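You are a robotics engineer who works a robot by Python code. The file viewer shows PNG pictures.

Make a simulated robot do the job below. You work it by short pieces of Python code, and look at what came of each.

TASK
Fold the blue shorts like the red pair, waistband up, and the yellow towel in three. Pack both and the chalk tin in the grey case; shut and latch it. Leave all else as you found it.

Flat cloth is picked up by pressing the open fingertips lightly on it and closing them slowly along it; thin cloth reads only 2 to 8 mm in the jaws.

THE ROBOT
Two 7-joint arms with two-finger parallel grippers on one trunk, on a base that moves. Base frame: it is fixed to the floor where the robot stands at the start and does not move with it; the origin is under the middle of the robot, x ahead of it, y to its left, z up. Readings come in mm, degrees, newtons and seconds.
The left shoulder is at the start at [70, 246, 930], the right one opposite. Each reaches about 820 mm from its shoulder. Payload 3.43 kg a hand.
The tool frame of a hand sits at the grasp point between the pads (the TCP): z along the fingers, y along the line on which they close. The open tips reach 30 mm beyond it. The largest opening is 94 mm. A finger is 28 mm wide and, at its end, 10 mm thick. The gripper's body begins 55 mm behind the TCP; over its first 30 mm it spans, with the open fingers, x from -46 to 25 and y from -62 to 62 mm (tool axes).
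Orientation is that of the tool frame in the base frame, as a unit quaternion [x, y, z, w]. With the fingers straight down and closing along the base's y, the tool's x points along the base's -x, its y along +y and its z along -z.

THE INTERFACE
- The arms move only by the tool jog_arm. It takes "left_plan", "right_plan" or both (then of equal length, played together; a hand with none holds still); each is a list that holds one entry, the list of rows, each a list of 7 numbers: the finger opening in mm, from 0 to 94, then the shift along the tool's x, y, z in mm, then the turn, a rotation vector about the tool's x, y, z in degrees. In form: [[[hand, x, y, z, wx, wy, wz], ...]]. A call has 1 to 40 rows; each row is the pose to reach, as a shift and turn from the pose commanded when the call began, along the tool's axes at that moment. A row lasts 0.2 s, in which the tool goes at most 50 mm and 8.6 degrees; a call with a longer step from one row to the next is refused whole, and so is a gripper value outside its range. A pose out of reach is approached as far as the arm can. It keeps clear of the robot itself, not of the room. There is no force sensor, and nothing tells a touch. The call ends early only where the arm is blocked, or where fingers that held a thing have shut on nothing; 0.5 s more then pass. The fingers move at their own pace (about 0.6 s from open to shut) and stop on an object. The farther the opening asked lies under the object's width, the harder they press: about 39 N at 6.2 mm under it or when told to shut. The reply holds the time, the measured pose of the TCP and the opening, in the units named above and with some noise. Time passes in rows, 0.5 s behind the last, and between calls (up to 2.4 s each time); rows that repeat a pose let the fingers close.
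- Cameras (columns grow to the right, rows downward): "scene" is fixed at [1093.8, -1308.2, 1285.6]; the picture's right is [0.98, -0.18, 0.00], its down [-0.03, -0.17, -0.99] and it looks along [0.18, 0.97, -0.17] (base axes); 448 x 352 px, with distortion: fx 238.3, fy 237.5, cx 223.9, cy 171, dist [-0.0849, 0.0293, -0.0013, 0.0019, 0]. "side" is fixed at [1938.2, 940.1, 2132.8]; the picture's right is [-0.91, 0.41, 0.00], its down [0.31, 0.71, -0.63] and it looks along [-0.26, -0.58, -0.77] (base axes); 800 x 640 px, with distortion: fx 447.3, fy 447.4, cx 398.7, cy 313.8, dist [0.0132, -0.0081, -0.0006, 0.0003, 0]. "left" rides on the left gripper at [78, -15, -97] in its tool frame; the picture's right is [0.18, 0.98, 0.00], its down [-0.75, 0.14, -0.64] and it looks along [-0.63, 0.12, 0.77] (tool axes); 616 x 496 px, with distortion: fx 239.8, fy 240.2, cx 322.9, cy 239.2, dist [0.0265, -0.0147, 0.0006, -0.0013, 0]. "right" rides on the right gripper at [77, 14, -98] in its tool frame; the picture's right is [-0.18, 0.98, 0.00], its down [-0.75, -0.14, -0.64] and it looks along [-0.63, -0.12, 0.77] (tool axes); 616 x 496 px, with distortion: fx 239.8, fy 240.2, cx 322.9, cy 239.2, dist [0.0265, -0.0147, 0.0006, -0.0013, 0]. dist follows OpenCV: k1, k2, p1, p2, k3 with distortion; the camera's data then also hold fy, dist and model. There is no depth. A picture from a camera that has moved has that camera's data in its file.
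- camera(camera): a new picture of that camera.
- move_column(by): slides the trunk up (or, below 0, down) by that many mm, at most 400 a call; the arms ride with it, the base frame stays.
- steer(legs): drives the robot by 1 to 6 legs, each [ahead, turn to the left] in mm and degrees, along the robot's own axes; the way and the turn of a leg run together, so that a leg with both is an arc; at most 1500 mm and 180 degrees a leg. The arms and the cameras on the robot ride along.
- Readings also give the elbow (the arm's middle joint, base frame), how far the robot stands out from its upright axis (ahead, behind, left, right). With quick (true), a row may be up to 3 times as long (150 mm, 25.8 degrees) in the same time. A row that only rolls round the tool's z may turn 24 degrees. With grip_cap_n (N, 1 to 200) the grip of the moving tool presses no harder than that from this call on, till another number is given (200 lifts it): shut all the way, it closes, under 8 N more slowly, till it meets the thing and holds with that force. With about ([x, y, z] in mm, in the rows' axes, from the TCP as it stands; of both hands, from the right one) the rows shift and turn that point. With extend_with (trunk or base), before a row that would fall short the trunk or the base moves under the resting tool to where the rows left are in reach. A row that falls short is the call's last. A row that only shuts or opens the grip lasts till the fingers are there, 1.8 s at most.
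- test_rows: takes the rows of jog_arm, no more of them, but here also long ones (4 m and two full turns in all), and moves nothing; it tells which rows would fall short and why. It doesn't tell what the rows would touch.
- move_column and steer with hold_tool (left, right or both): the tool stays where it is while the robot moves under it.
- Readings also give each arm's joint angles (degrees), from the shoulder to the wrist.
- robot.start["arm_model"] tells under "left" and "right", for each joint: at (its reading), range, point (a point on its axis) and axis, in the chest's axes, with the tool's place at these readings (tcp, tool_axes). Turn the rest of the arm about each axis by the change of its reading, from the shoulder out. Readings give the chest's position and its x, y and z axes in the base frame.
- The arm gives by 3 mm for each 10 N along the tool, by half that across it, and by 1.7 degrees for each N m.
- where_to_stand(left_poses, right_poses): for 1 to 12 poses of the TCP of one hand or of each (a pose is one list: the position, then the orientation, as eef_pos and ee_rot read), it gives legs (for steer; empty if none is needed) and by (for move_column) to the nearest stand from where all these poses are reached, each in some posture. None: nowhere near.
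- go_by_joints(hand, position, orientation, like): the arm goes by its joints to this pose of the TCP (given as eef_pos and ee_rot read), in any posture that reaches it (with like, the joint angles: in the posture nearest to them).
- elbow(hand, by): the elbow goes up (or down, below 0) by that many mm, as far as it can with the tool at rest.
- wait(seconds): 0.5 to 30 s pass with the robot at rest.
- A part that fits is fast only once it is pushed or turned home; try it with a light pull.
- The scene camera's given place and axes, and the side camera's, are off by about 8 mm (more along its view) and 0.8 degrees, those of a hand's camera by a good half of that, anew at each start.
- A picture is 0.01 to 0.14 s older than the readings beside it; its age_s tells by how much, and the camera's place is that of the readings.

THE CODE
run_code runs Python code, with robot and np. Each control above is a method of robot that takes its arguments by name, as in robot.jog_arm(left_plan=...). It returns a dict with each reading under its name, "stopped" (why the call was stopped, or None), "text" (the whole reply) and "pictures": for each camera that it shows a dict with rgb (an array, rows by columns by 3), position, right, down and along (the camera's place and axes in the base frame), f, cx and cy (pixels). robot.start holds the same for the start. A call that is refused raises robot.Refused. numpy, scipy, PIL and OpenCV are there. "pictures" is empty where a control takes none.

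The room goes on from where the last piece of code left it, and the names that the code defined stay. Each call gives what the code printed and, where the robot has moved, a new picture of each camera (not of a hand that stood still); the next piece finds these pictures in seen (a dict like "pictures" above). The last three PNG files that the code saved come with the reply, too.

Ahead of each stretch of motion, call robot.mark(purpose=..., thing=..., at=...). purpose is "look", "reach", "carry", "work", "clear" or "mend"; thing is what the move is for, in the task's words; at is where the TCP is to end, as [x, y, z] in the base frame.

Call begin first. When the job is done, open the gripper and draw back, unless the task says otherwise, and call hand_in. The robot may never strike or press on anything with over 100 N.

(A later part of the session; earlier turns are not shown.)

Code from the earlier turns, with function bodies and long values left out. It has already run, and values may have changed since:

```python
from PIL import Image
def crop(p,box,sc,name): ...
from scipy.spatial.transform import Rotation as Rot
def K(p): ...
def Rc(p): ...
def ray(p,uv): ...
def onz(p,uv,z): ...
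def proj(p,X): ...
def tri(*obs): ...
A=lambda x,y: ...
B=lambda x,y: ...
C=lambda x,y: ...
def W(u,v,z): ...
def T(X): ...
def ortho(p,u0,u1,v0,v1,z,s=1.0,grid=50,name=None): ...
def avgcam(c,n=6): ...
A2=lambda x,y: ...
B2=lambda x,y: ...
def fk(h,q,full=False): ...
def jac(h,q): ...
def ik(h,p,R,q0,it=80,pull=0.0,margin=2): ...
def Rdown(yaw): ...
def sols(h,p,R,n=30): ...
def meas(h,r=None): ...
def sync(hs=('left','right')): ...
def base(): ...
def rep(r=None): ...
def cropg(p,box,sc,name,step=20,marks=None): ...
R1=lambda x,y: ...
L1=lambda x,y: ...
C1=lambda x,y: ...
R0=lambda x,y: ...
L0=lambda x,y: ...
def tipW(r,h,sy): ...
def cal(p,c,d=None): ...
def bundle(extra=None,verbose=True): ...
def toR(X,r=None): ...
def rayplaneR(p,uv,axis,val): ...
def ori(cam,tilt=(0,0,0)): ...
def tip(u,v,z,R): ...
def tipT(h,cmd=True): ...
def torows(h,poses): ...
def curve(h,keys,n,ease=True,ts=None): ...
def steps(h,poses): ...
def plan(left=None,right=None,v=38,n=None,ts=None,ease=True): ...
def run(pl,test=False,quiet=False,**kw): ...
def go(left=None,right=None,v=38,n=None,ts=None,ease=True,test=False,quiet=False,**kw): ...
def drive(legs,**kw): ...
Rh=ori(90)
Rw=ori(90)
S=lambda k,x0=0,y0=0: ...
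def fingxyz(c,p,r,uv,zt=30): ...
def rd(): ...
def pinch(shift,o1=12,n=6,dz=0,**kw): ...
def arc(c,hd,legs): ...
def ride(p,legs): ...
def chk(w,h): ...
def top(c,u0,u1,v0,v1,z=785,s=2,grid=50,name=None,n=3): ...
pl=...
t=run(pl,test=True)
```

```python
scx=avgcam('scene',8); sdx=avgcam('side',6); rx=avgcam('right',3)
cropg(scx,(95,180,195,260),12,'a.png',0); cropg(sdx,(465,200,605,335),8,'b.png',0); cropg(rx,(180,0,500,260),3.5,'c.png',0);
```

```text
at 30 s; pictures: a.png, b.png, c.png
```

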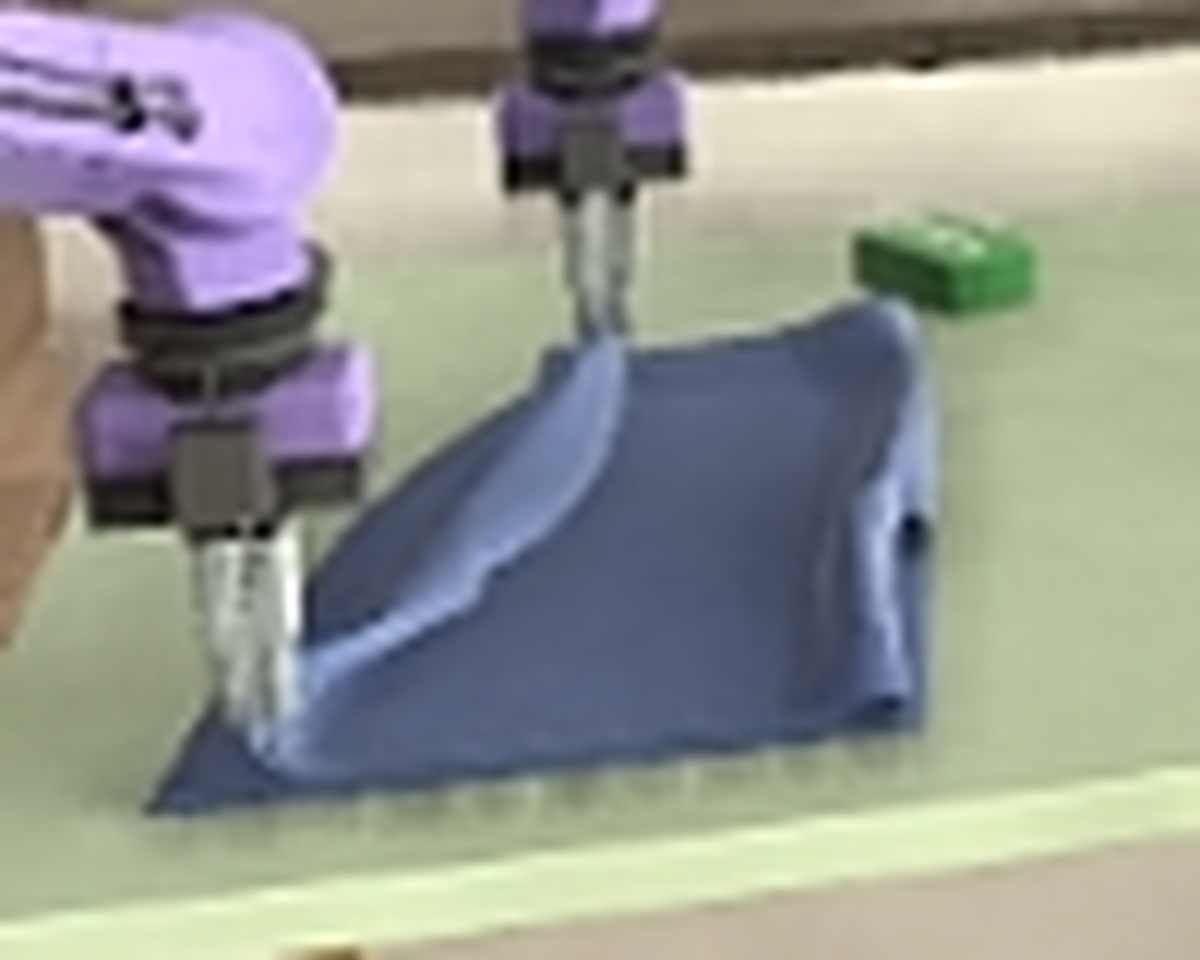

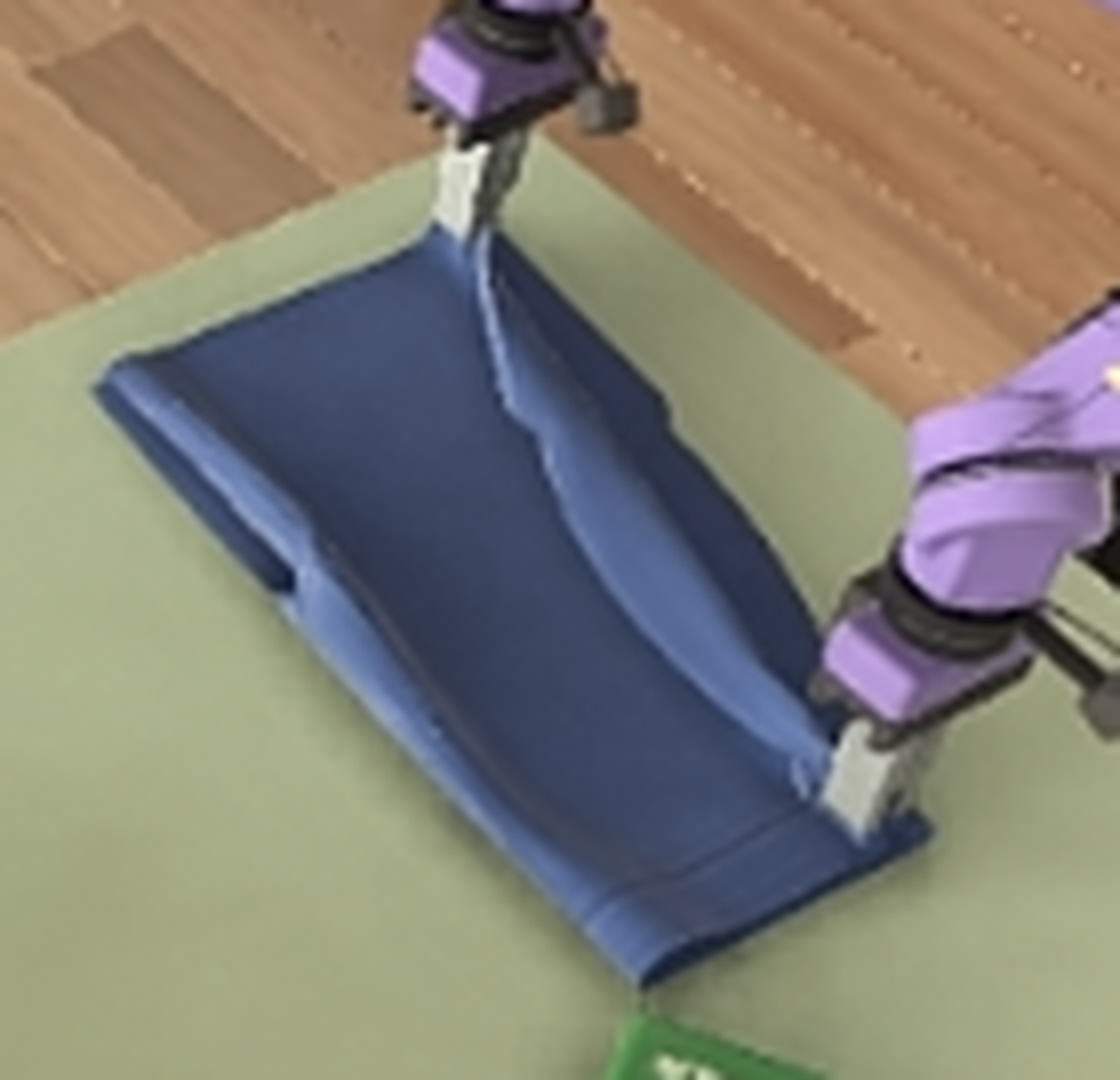

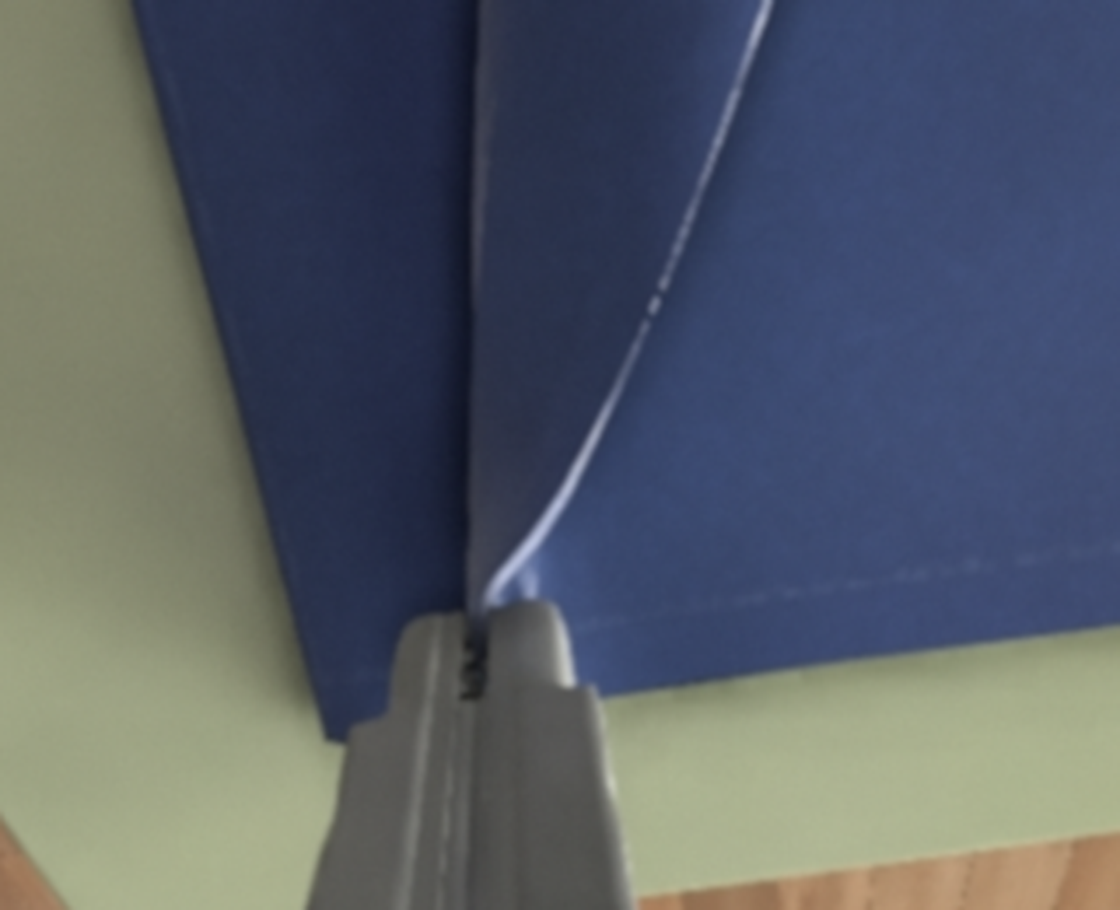

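```python
Rw2=ori(90,(0,-25,0))
robot.mark(purpose='work',thing='blue shorts',at=W(103,73,827).tolist())
go(left=[((236,507,799),Rw2,0)],right=[((103,73,797),Rh,0)],n=5,quiet=True)
robot.mark(purpose='clear',thing='blue shorts',at=W(80,73,900).tolist())
Rh3=ori(90,(0,6,0))
go(left=[((236,507,803),Rw2,26),((222,507,818),Rw2,34),((195,507,870),ori(90,(0,-15,0)),40)],right=[((103,73,799),Rh,24),((92,73,815),Rh,30),((80,73,870),Rh3,40)],n=9,ts=[3,5.5,9],ease=False)
top('side',0,500,-30,600,787,1.6,50,'a.png'); cropg(avgcam('scene',6),(95,180,195,260),12,'b.png',0);
```

```text
t 34.3 stopped None chest [-309.9  315.4 1099.9] head 6.8
  left [187.4 507.6 899.2] err [0.2 0.6 0.2] open 39.8 q [147  -3  16 109 -12 -29 -58] elb [ -86.  567. 1326.]
  right [ 83.6  73.1 899.9] err [0.5 0.1 0.1] open 40.2 q [139  76  37 131  70  98 -64] elb [-102. -186. 1152.]
at 34 s; pictures: scene, right, left, side, a.png, b.png
```

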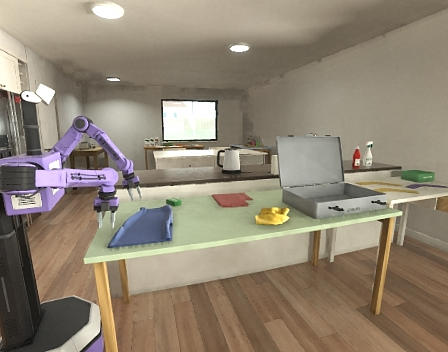

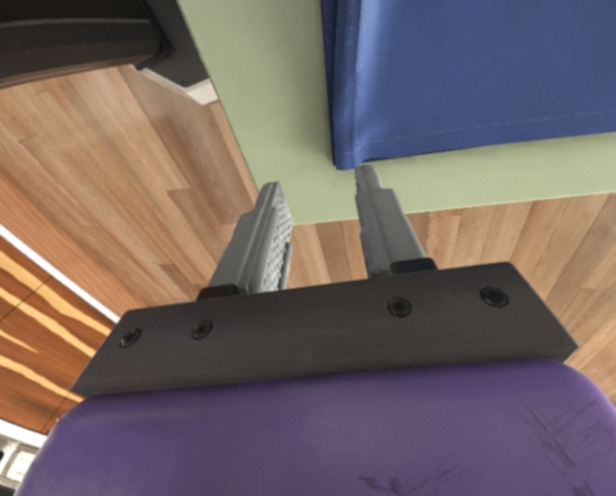

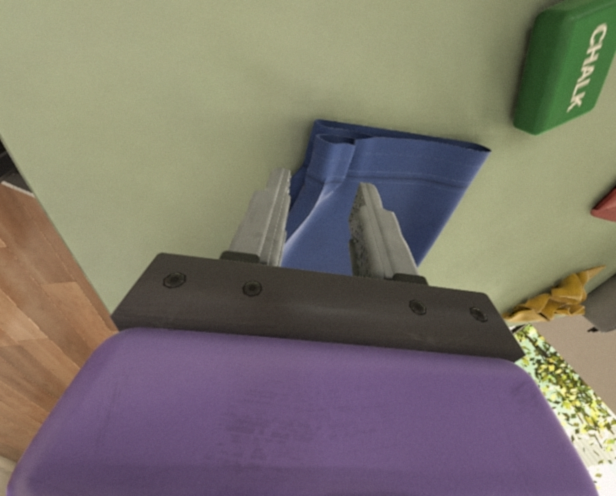

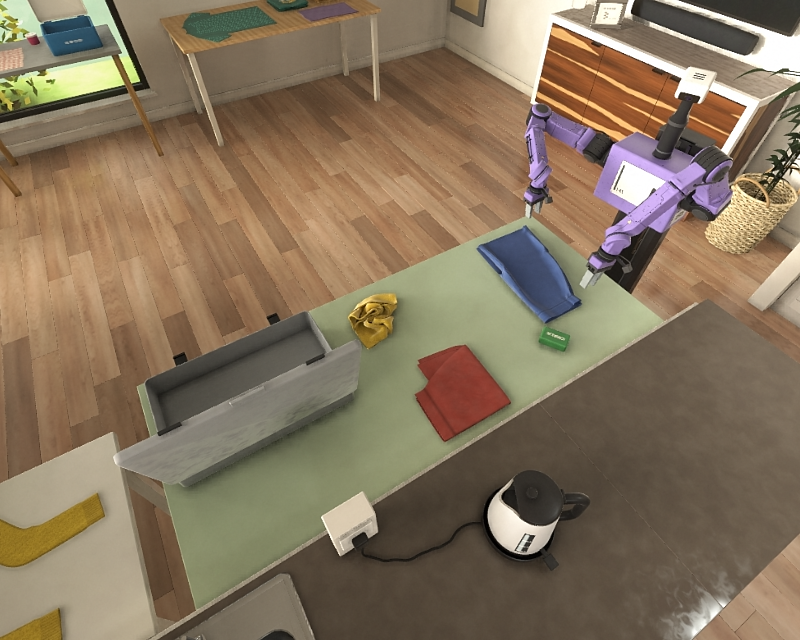

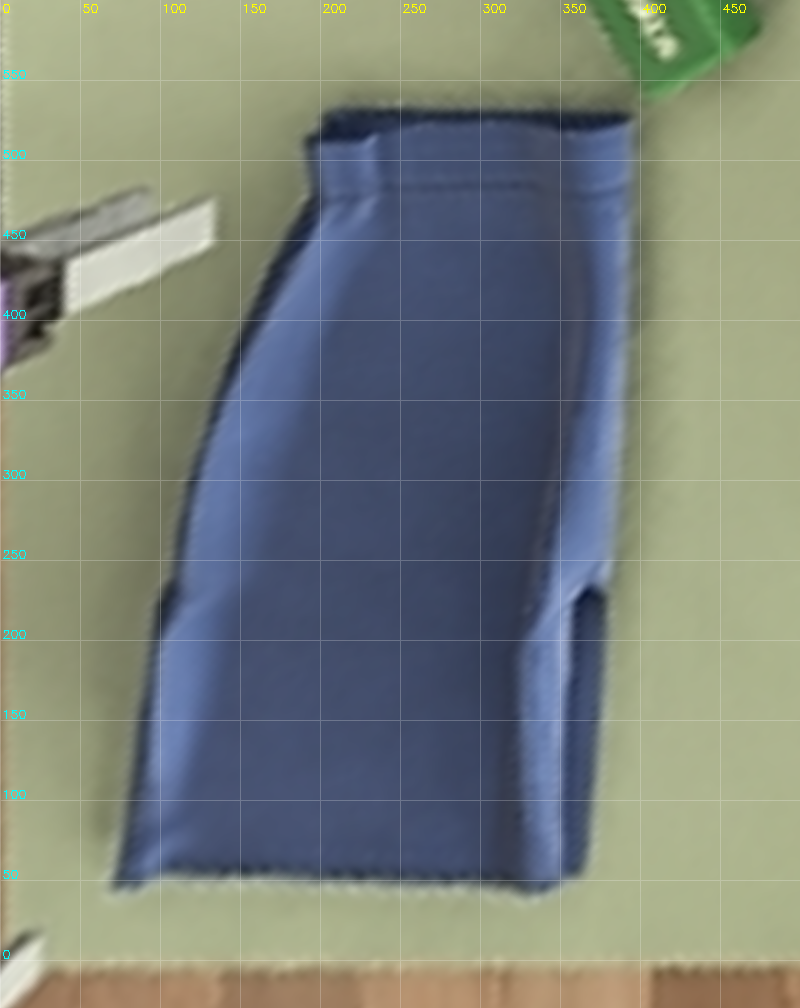

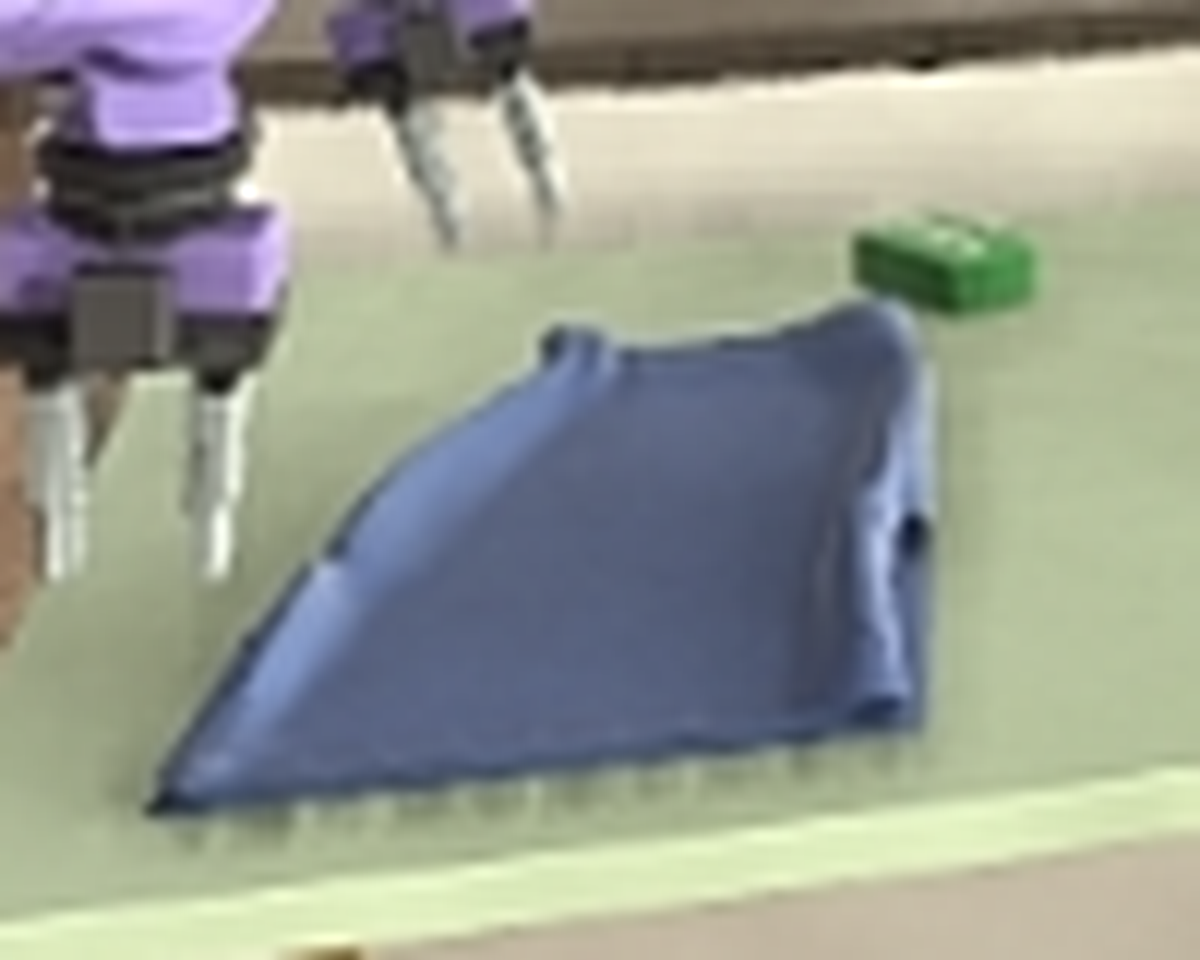

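```python
def unride(p,R,legs):
    """where a tip pose must be now to be at p,R after the legs"""
    c,hd=base(); c2,h2=arc(c,hd,legs); a=-np.radians(h2-hd); M=np.array([[np.cos(a),-np.sin(a)],[np.sin(a),np.cos(a)]])
    return np.r_[c[:2]+M@(np.array(p[:2])-c2),p[2]],Rot.from_euler('z',a).as_matrix()@R
L=[[0,28]]
Rg=ori(0,(-8,0,0))
p,R=unride((297,520,865),Rg,L); print(p)
robot.mark(purpose='reach',thing='blue shorts',at=W(297,524,895).tolist())
pl=plan(left=[((135,530,965),ori(90),46)],right=[((200,130,890),ori(35),46),(p,R,52)],v=45)
t=run(pl,test=True)
if 'every row' in t['text']:
    run(pl,quiet=True); drive(L)
    rw=avgcam('right',4); ortho(cal(rw,'right'),120,480,380,620,790,3.5,20,'a.png')
```

```text
[322.  211.1 865. ]
every row is in reach
t 40.6 stopped None chest [-310.6  315.8 1099.9] head 35.6
  left [-23.8 718.6 994.4] err [0. 0. 0.] open 45.6 q [158   7  18 108   1 -63 -55] elb [-305.  655. 1358.]
  right [294.2 533.4 894.3] err [0. 0. 0.] open 52.3 q [106  17  55  60  87  97  39] elb [ 152.  266. 1162.]
at 41 s; pictures: scene, right, left, side, a.png
```

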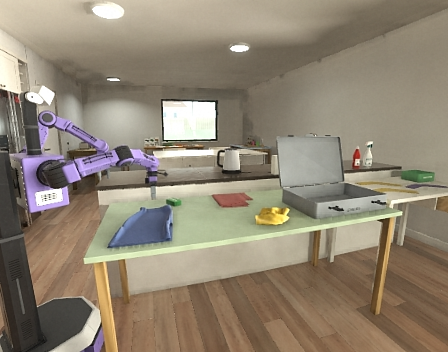

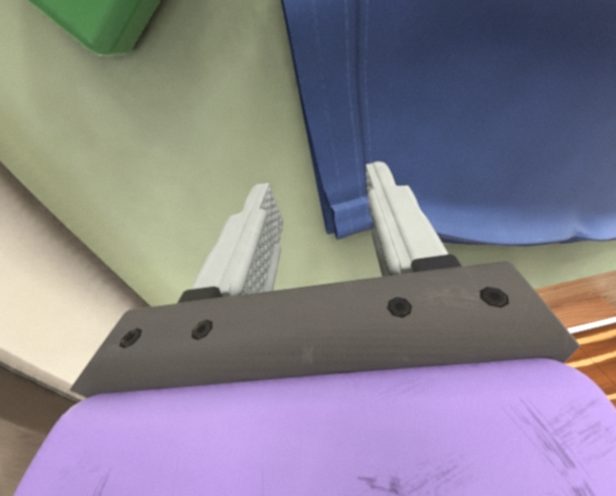

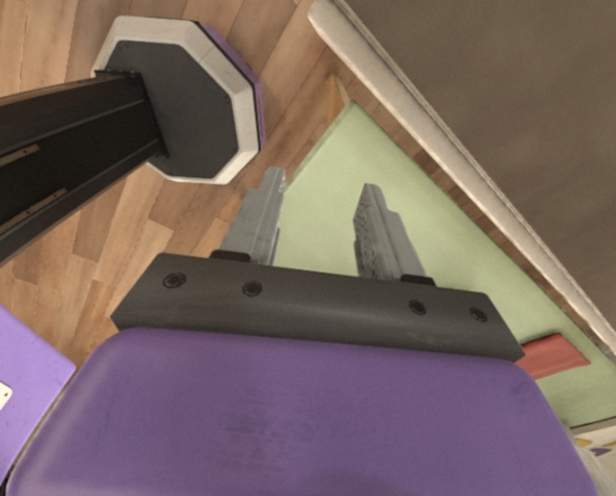

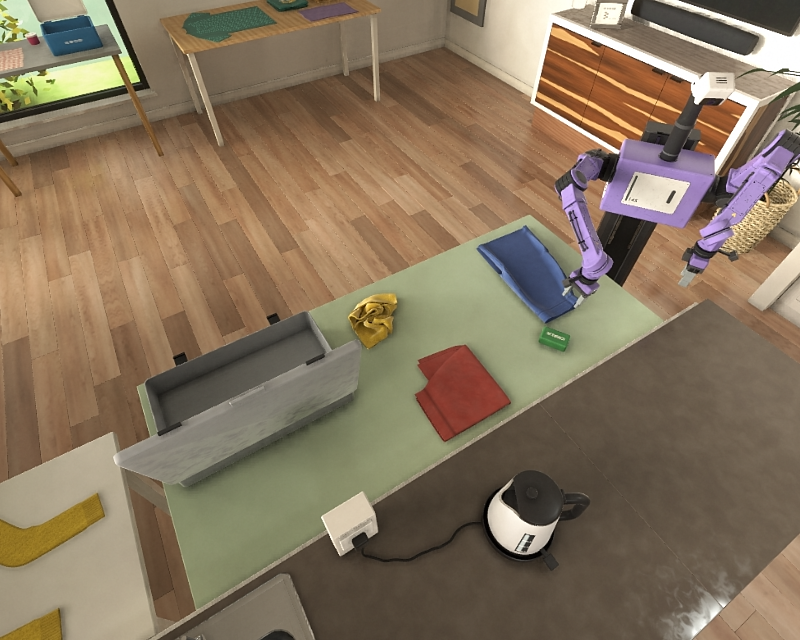

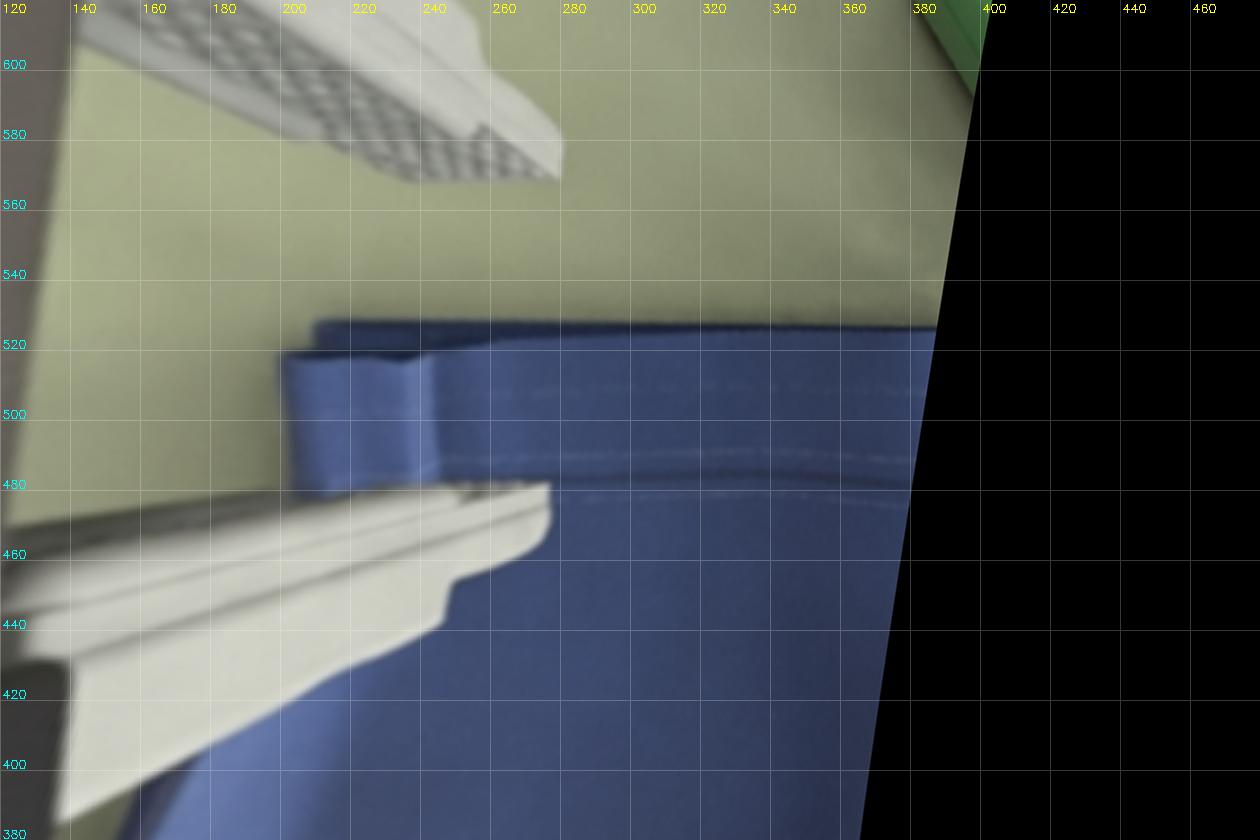

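```python
robot.mark(purpose='reach',thing='blue shorts',at=W(288,514,812).tolist())
go(right=[((288,511,802),Rg,52),((288,510.5,782.5),Rg,52)],n=7,ts=[1,1.8])
print(tipT('right',False))
```

```text
t 42.3 stopped None chest [-311.2  314.9 1100. ] head 35.6
  left [-24.3 717.7 995. ] err [-0.5 -0.8  0.6] open 45.6 q [158   7  19 108   1 -63 -55] elb [-305.  655. 1358.]
  right [288.3 514.7 814.6] err [0.3 0.  2.4] open 51.9 q [99 20 55 63 85 88 46] elb [ 162.  256. 1126.]
[288.3 510.6 784.9]
at 42 s; pictures: scene, right, side
```

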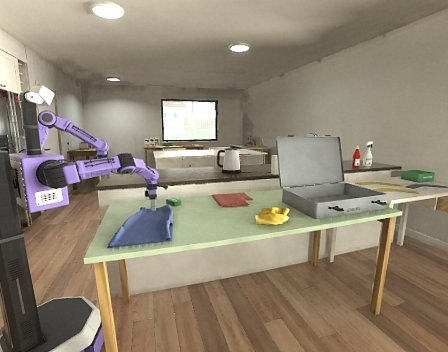

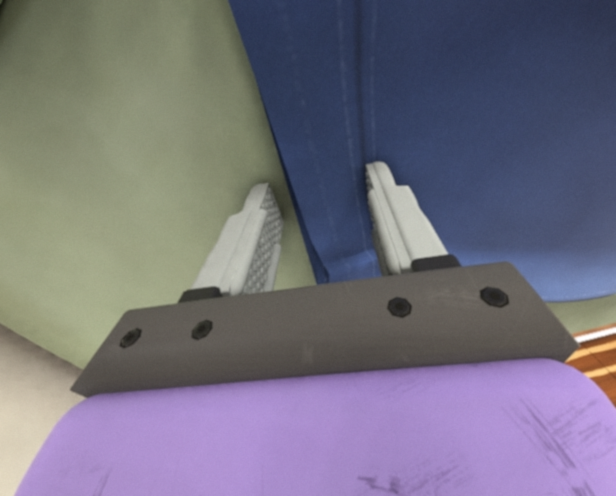

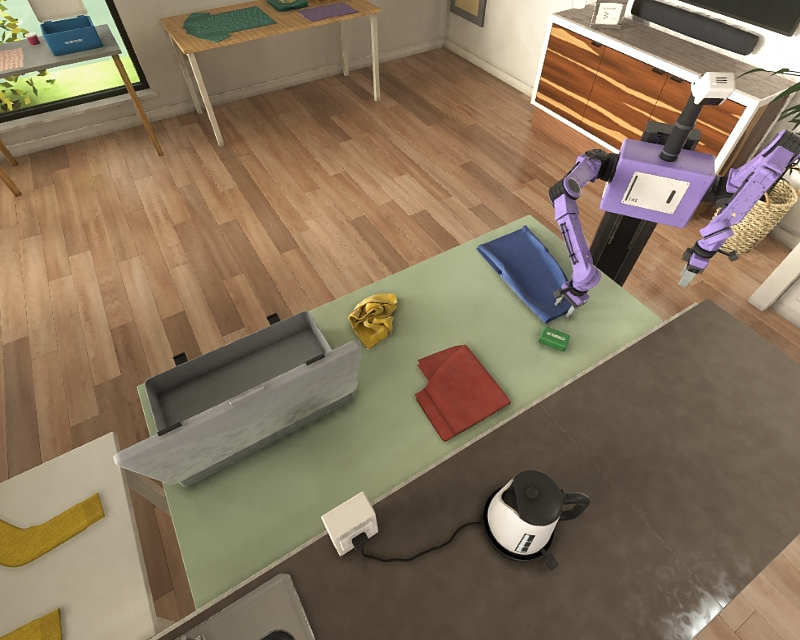

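```python
def scoop(h,cam,axis,th0,th1,inner,dirn,o0,zt=779.3,n=7,o1=16,oend=10):
    """inner: (u,v) of the inner finger's face, which stays; dirn: unit vector from inner to outer finger; axis: tilt axis"""
    rows=[]; inner=np.array(inner,float); dirn=np.array(dirn,float)
    for i in range(1,n+3):
        f=min(i/n,1); o=o0+(o1-o0)*f if i<=n else oend; th=th0+(th1-th0)*f
        R=ori(cam,np.array(axis)*th); c=inner+dirn*o/2*np.cos(np.radians(th))
        rows.append((tip(c[0],c[1],zt+o/2*np.sin(np.radians(th)),R),R,o if i<=n else 0.))
    return rows
robot.mark(purpose='work',thing='blue shorts',at=W(288,498,811).tolist())
run({'right':scoop('right',0,(-1,0,0),8,17,(288,484.8),(0,1),52)})
cropg(avgcam('right',3),(150,0,500,300),3,'a.png',0);
```

```text
t 44.6 stopped None chest [-311.4  315.6 1099.9] head 35.6
  left [-24.5 718.4 994.6] err [-0.7 -0.2  0.2] open 45.6 q [158   7  19 108   1 -63 -55] elb [-305.  655. 1358.]
  right [287.4 499.9 814. ] err [-0.6  1.5  4.5] open 8.6 q [99 16 51 59 84 96 42] elb [ 154.  275. 1126.]
at 45 s; pictures: scene, right, side, a.png
```

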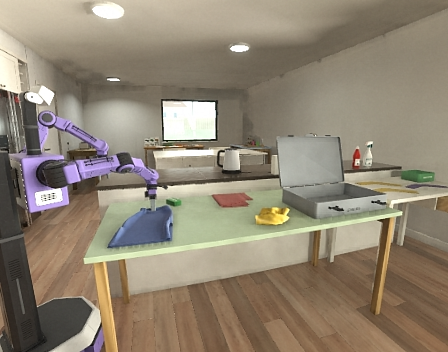

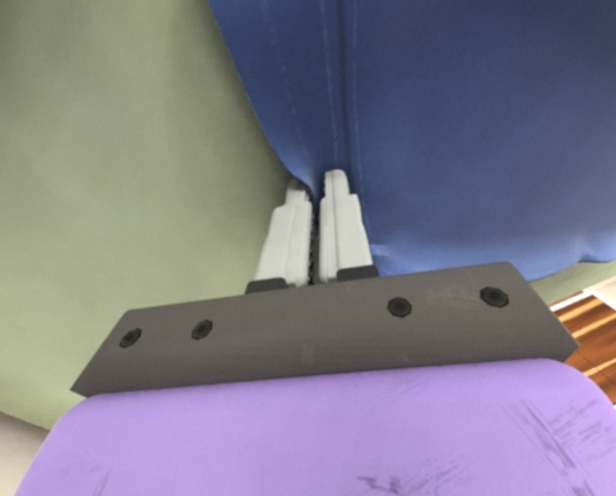

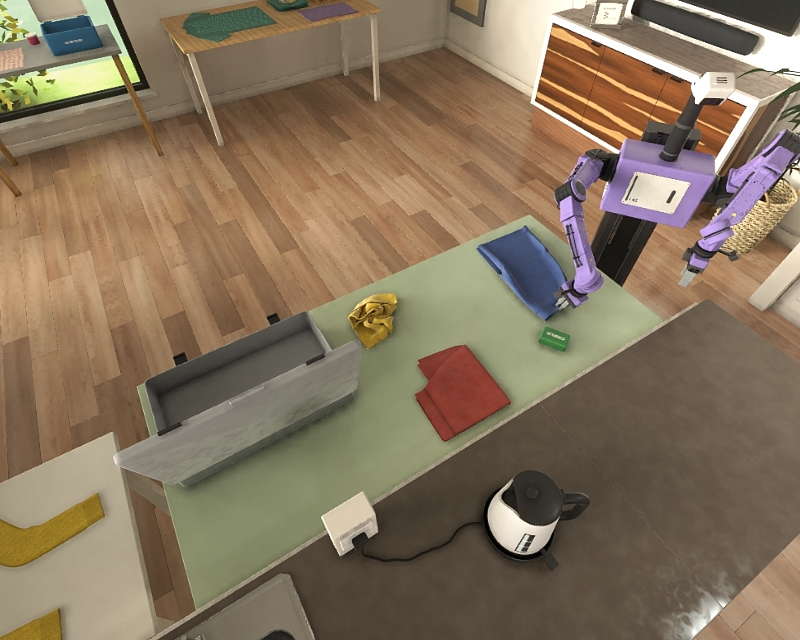

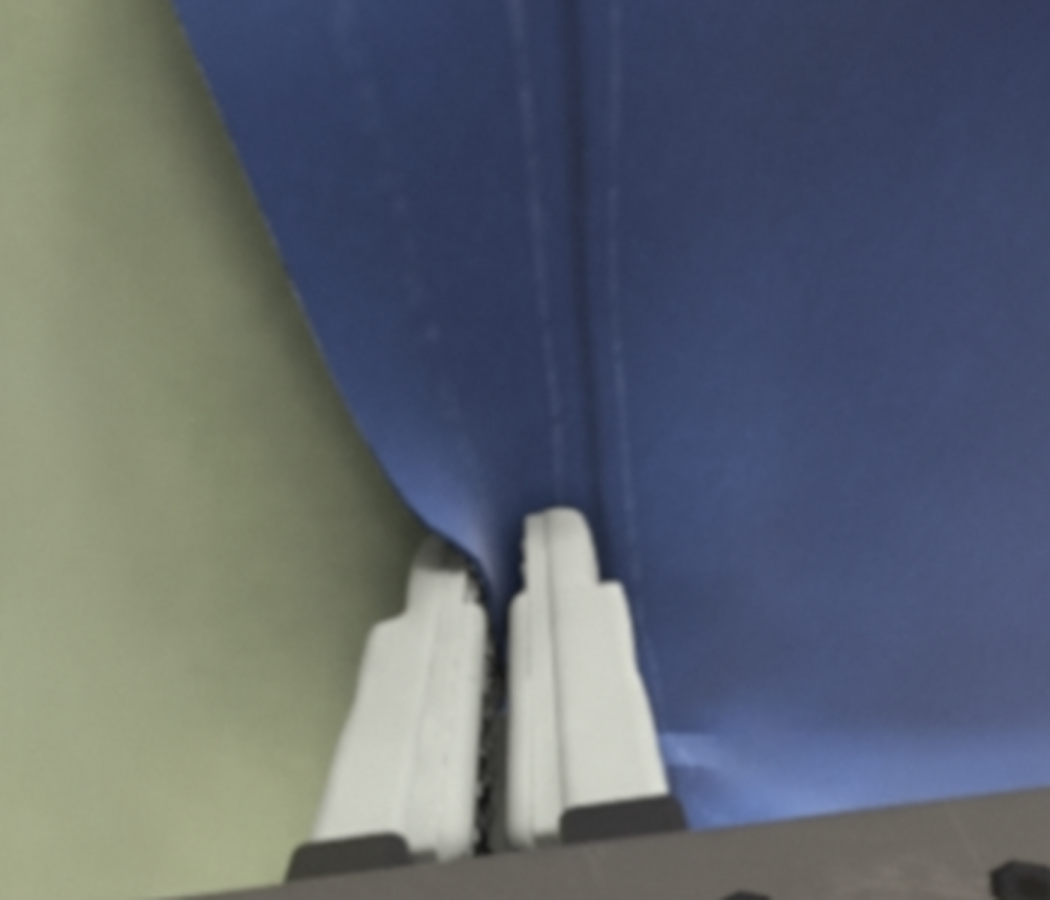

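```python
def arck(a,r,tl,u=288,vc=250,zc=786): return ((u,vc+r*np.cos(np.radians(a)),zc+r*np.sin(np.radians(a))),ori(0,(tl,0,0)),0)
robot.mark(purpose='work',thing='blue shorts',at=W(288,210,1040).tolist())
pl=plan(right=[arck(12,237,-20),arck(30,234,-20),arck(55,230,-13),arck(80,226,-3),arck(100,224,8)],v=32)
t=run(pl,test=True)
if 'every row' in t['text']:
    run(pl); cropg(avgcam('scene',6),(85,140,215,260),8,'a.png',0); cropg(avgcam('side',4),(455,190,615,335),7,'b.png',0)
```

```text
every row is in reach
t 48.4 stopped None chest [-310.   315.2 1099.8] head 35.6
  left [-23.2 718.1 994.5] err [ 0.5 -0.5  0.1] open 45.6 q [158   7  19 108   1 -63 -55] elb [-305.  655. 1358.]
  right [ 288.8  206.7 1036. ] err [ 0.8 -0.3 -0.3] open 4.3 q [156  89  43 108  56 128  11] elb [  83.  -61. 1116.]
at 49 s; pictures: scene, right, side, a.png, b.png
```

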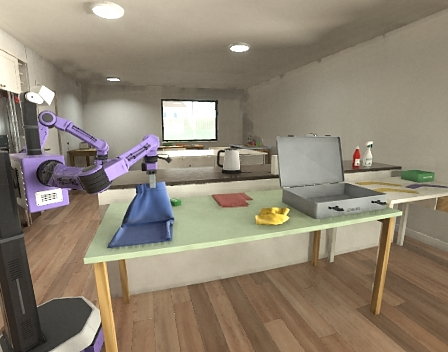

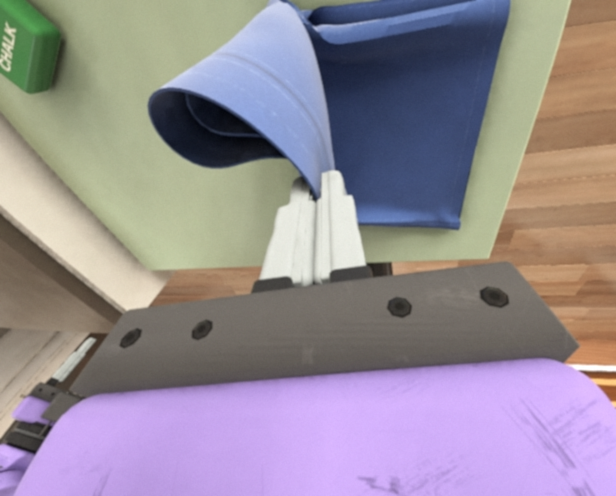

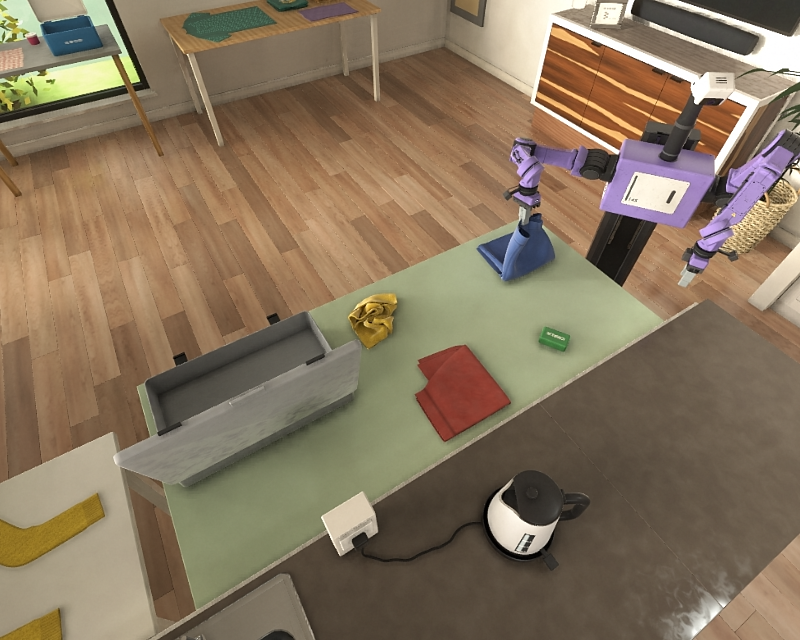

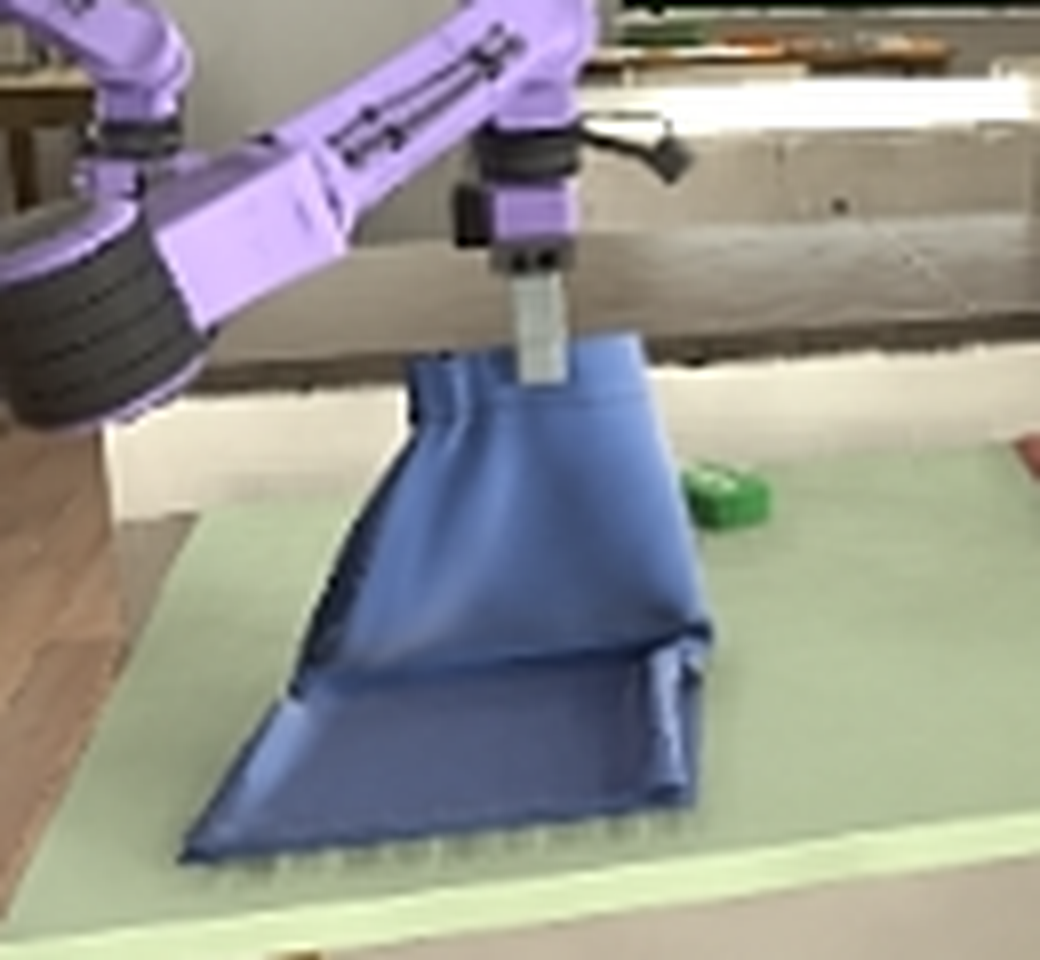

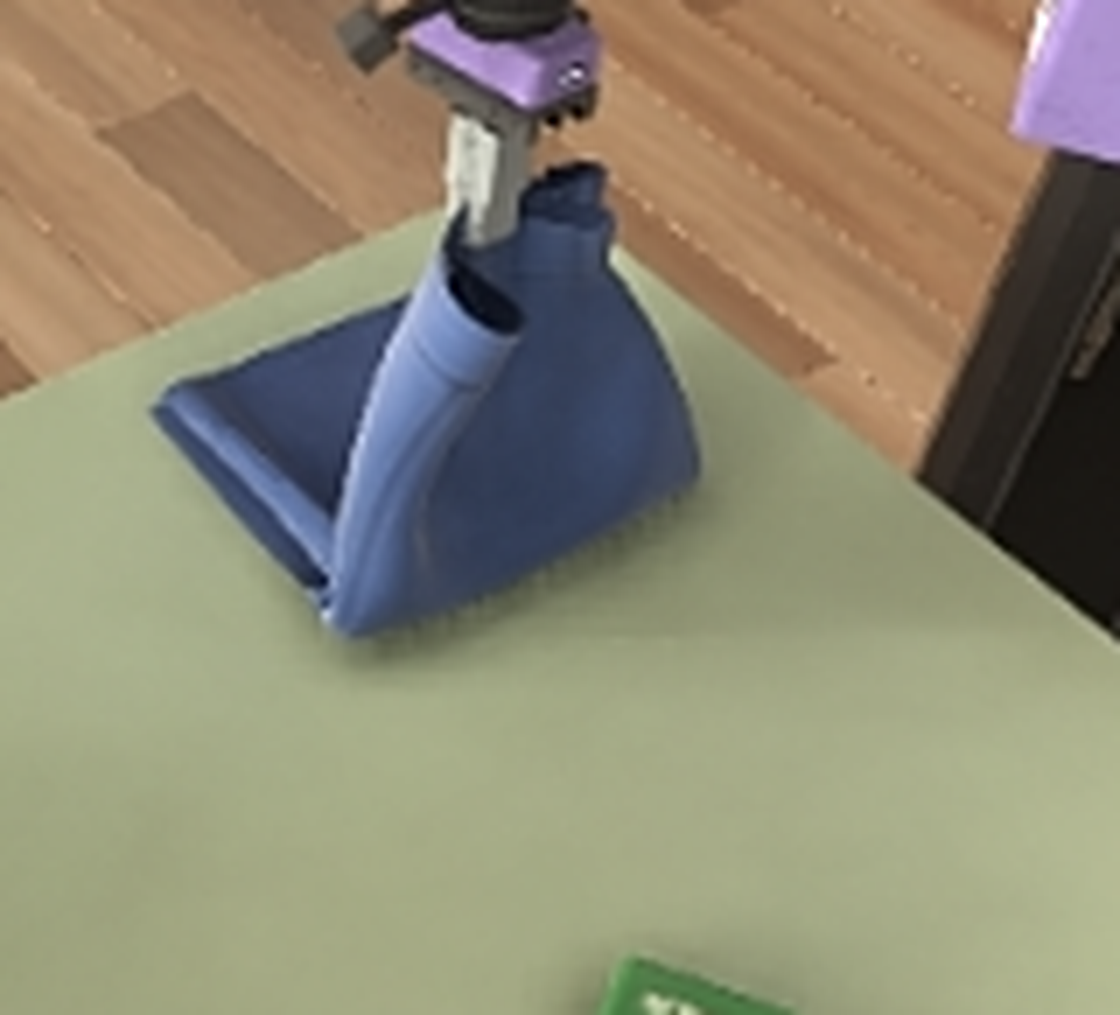

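```python
robot.mark(purpose='work',thing='blue shorts',at=W(288,-12,832).tolist())
pl=plan(right=[arck(120,226,22),arck(142,231,36),arck(160,236,46),((288,13,812),ori(0,(52,0,0)),0)],v=32)
t=run(pl,test=True)
if 'every row' in t['text']:
    run(pl); cropg(avgcam('scene',6),(85,170,205,275),9,'a.png',0); top('side',0,500,-120,350,800,2,50,'b.png'); top('right',0,500,-120,350,800,2,50,'c.png')
```

```text
every row is in reach
t 52.5 stopped None chest [-310.2  315.  1099.7] head 35.6
  left [-23.4 717.9 994.6] err [ 0.4 -0.7  0.2] open 45.6 q [158   7  19 108   1 -63 -55] elb [-305.  655. 1357.]
  right [288.3 -11.  830. ] err [ 0.3 -0.4 -0.5] open 4.3 q [148 131  55  75  62 124 -47] elb [-37. -79. 945.]
at 53 s; pictures: scene, right, side, a.png, b.png, c.png
```

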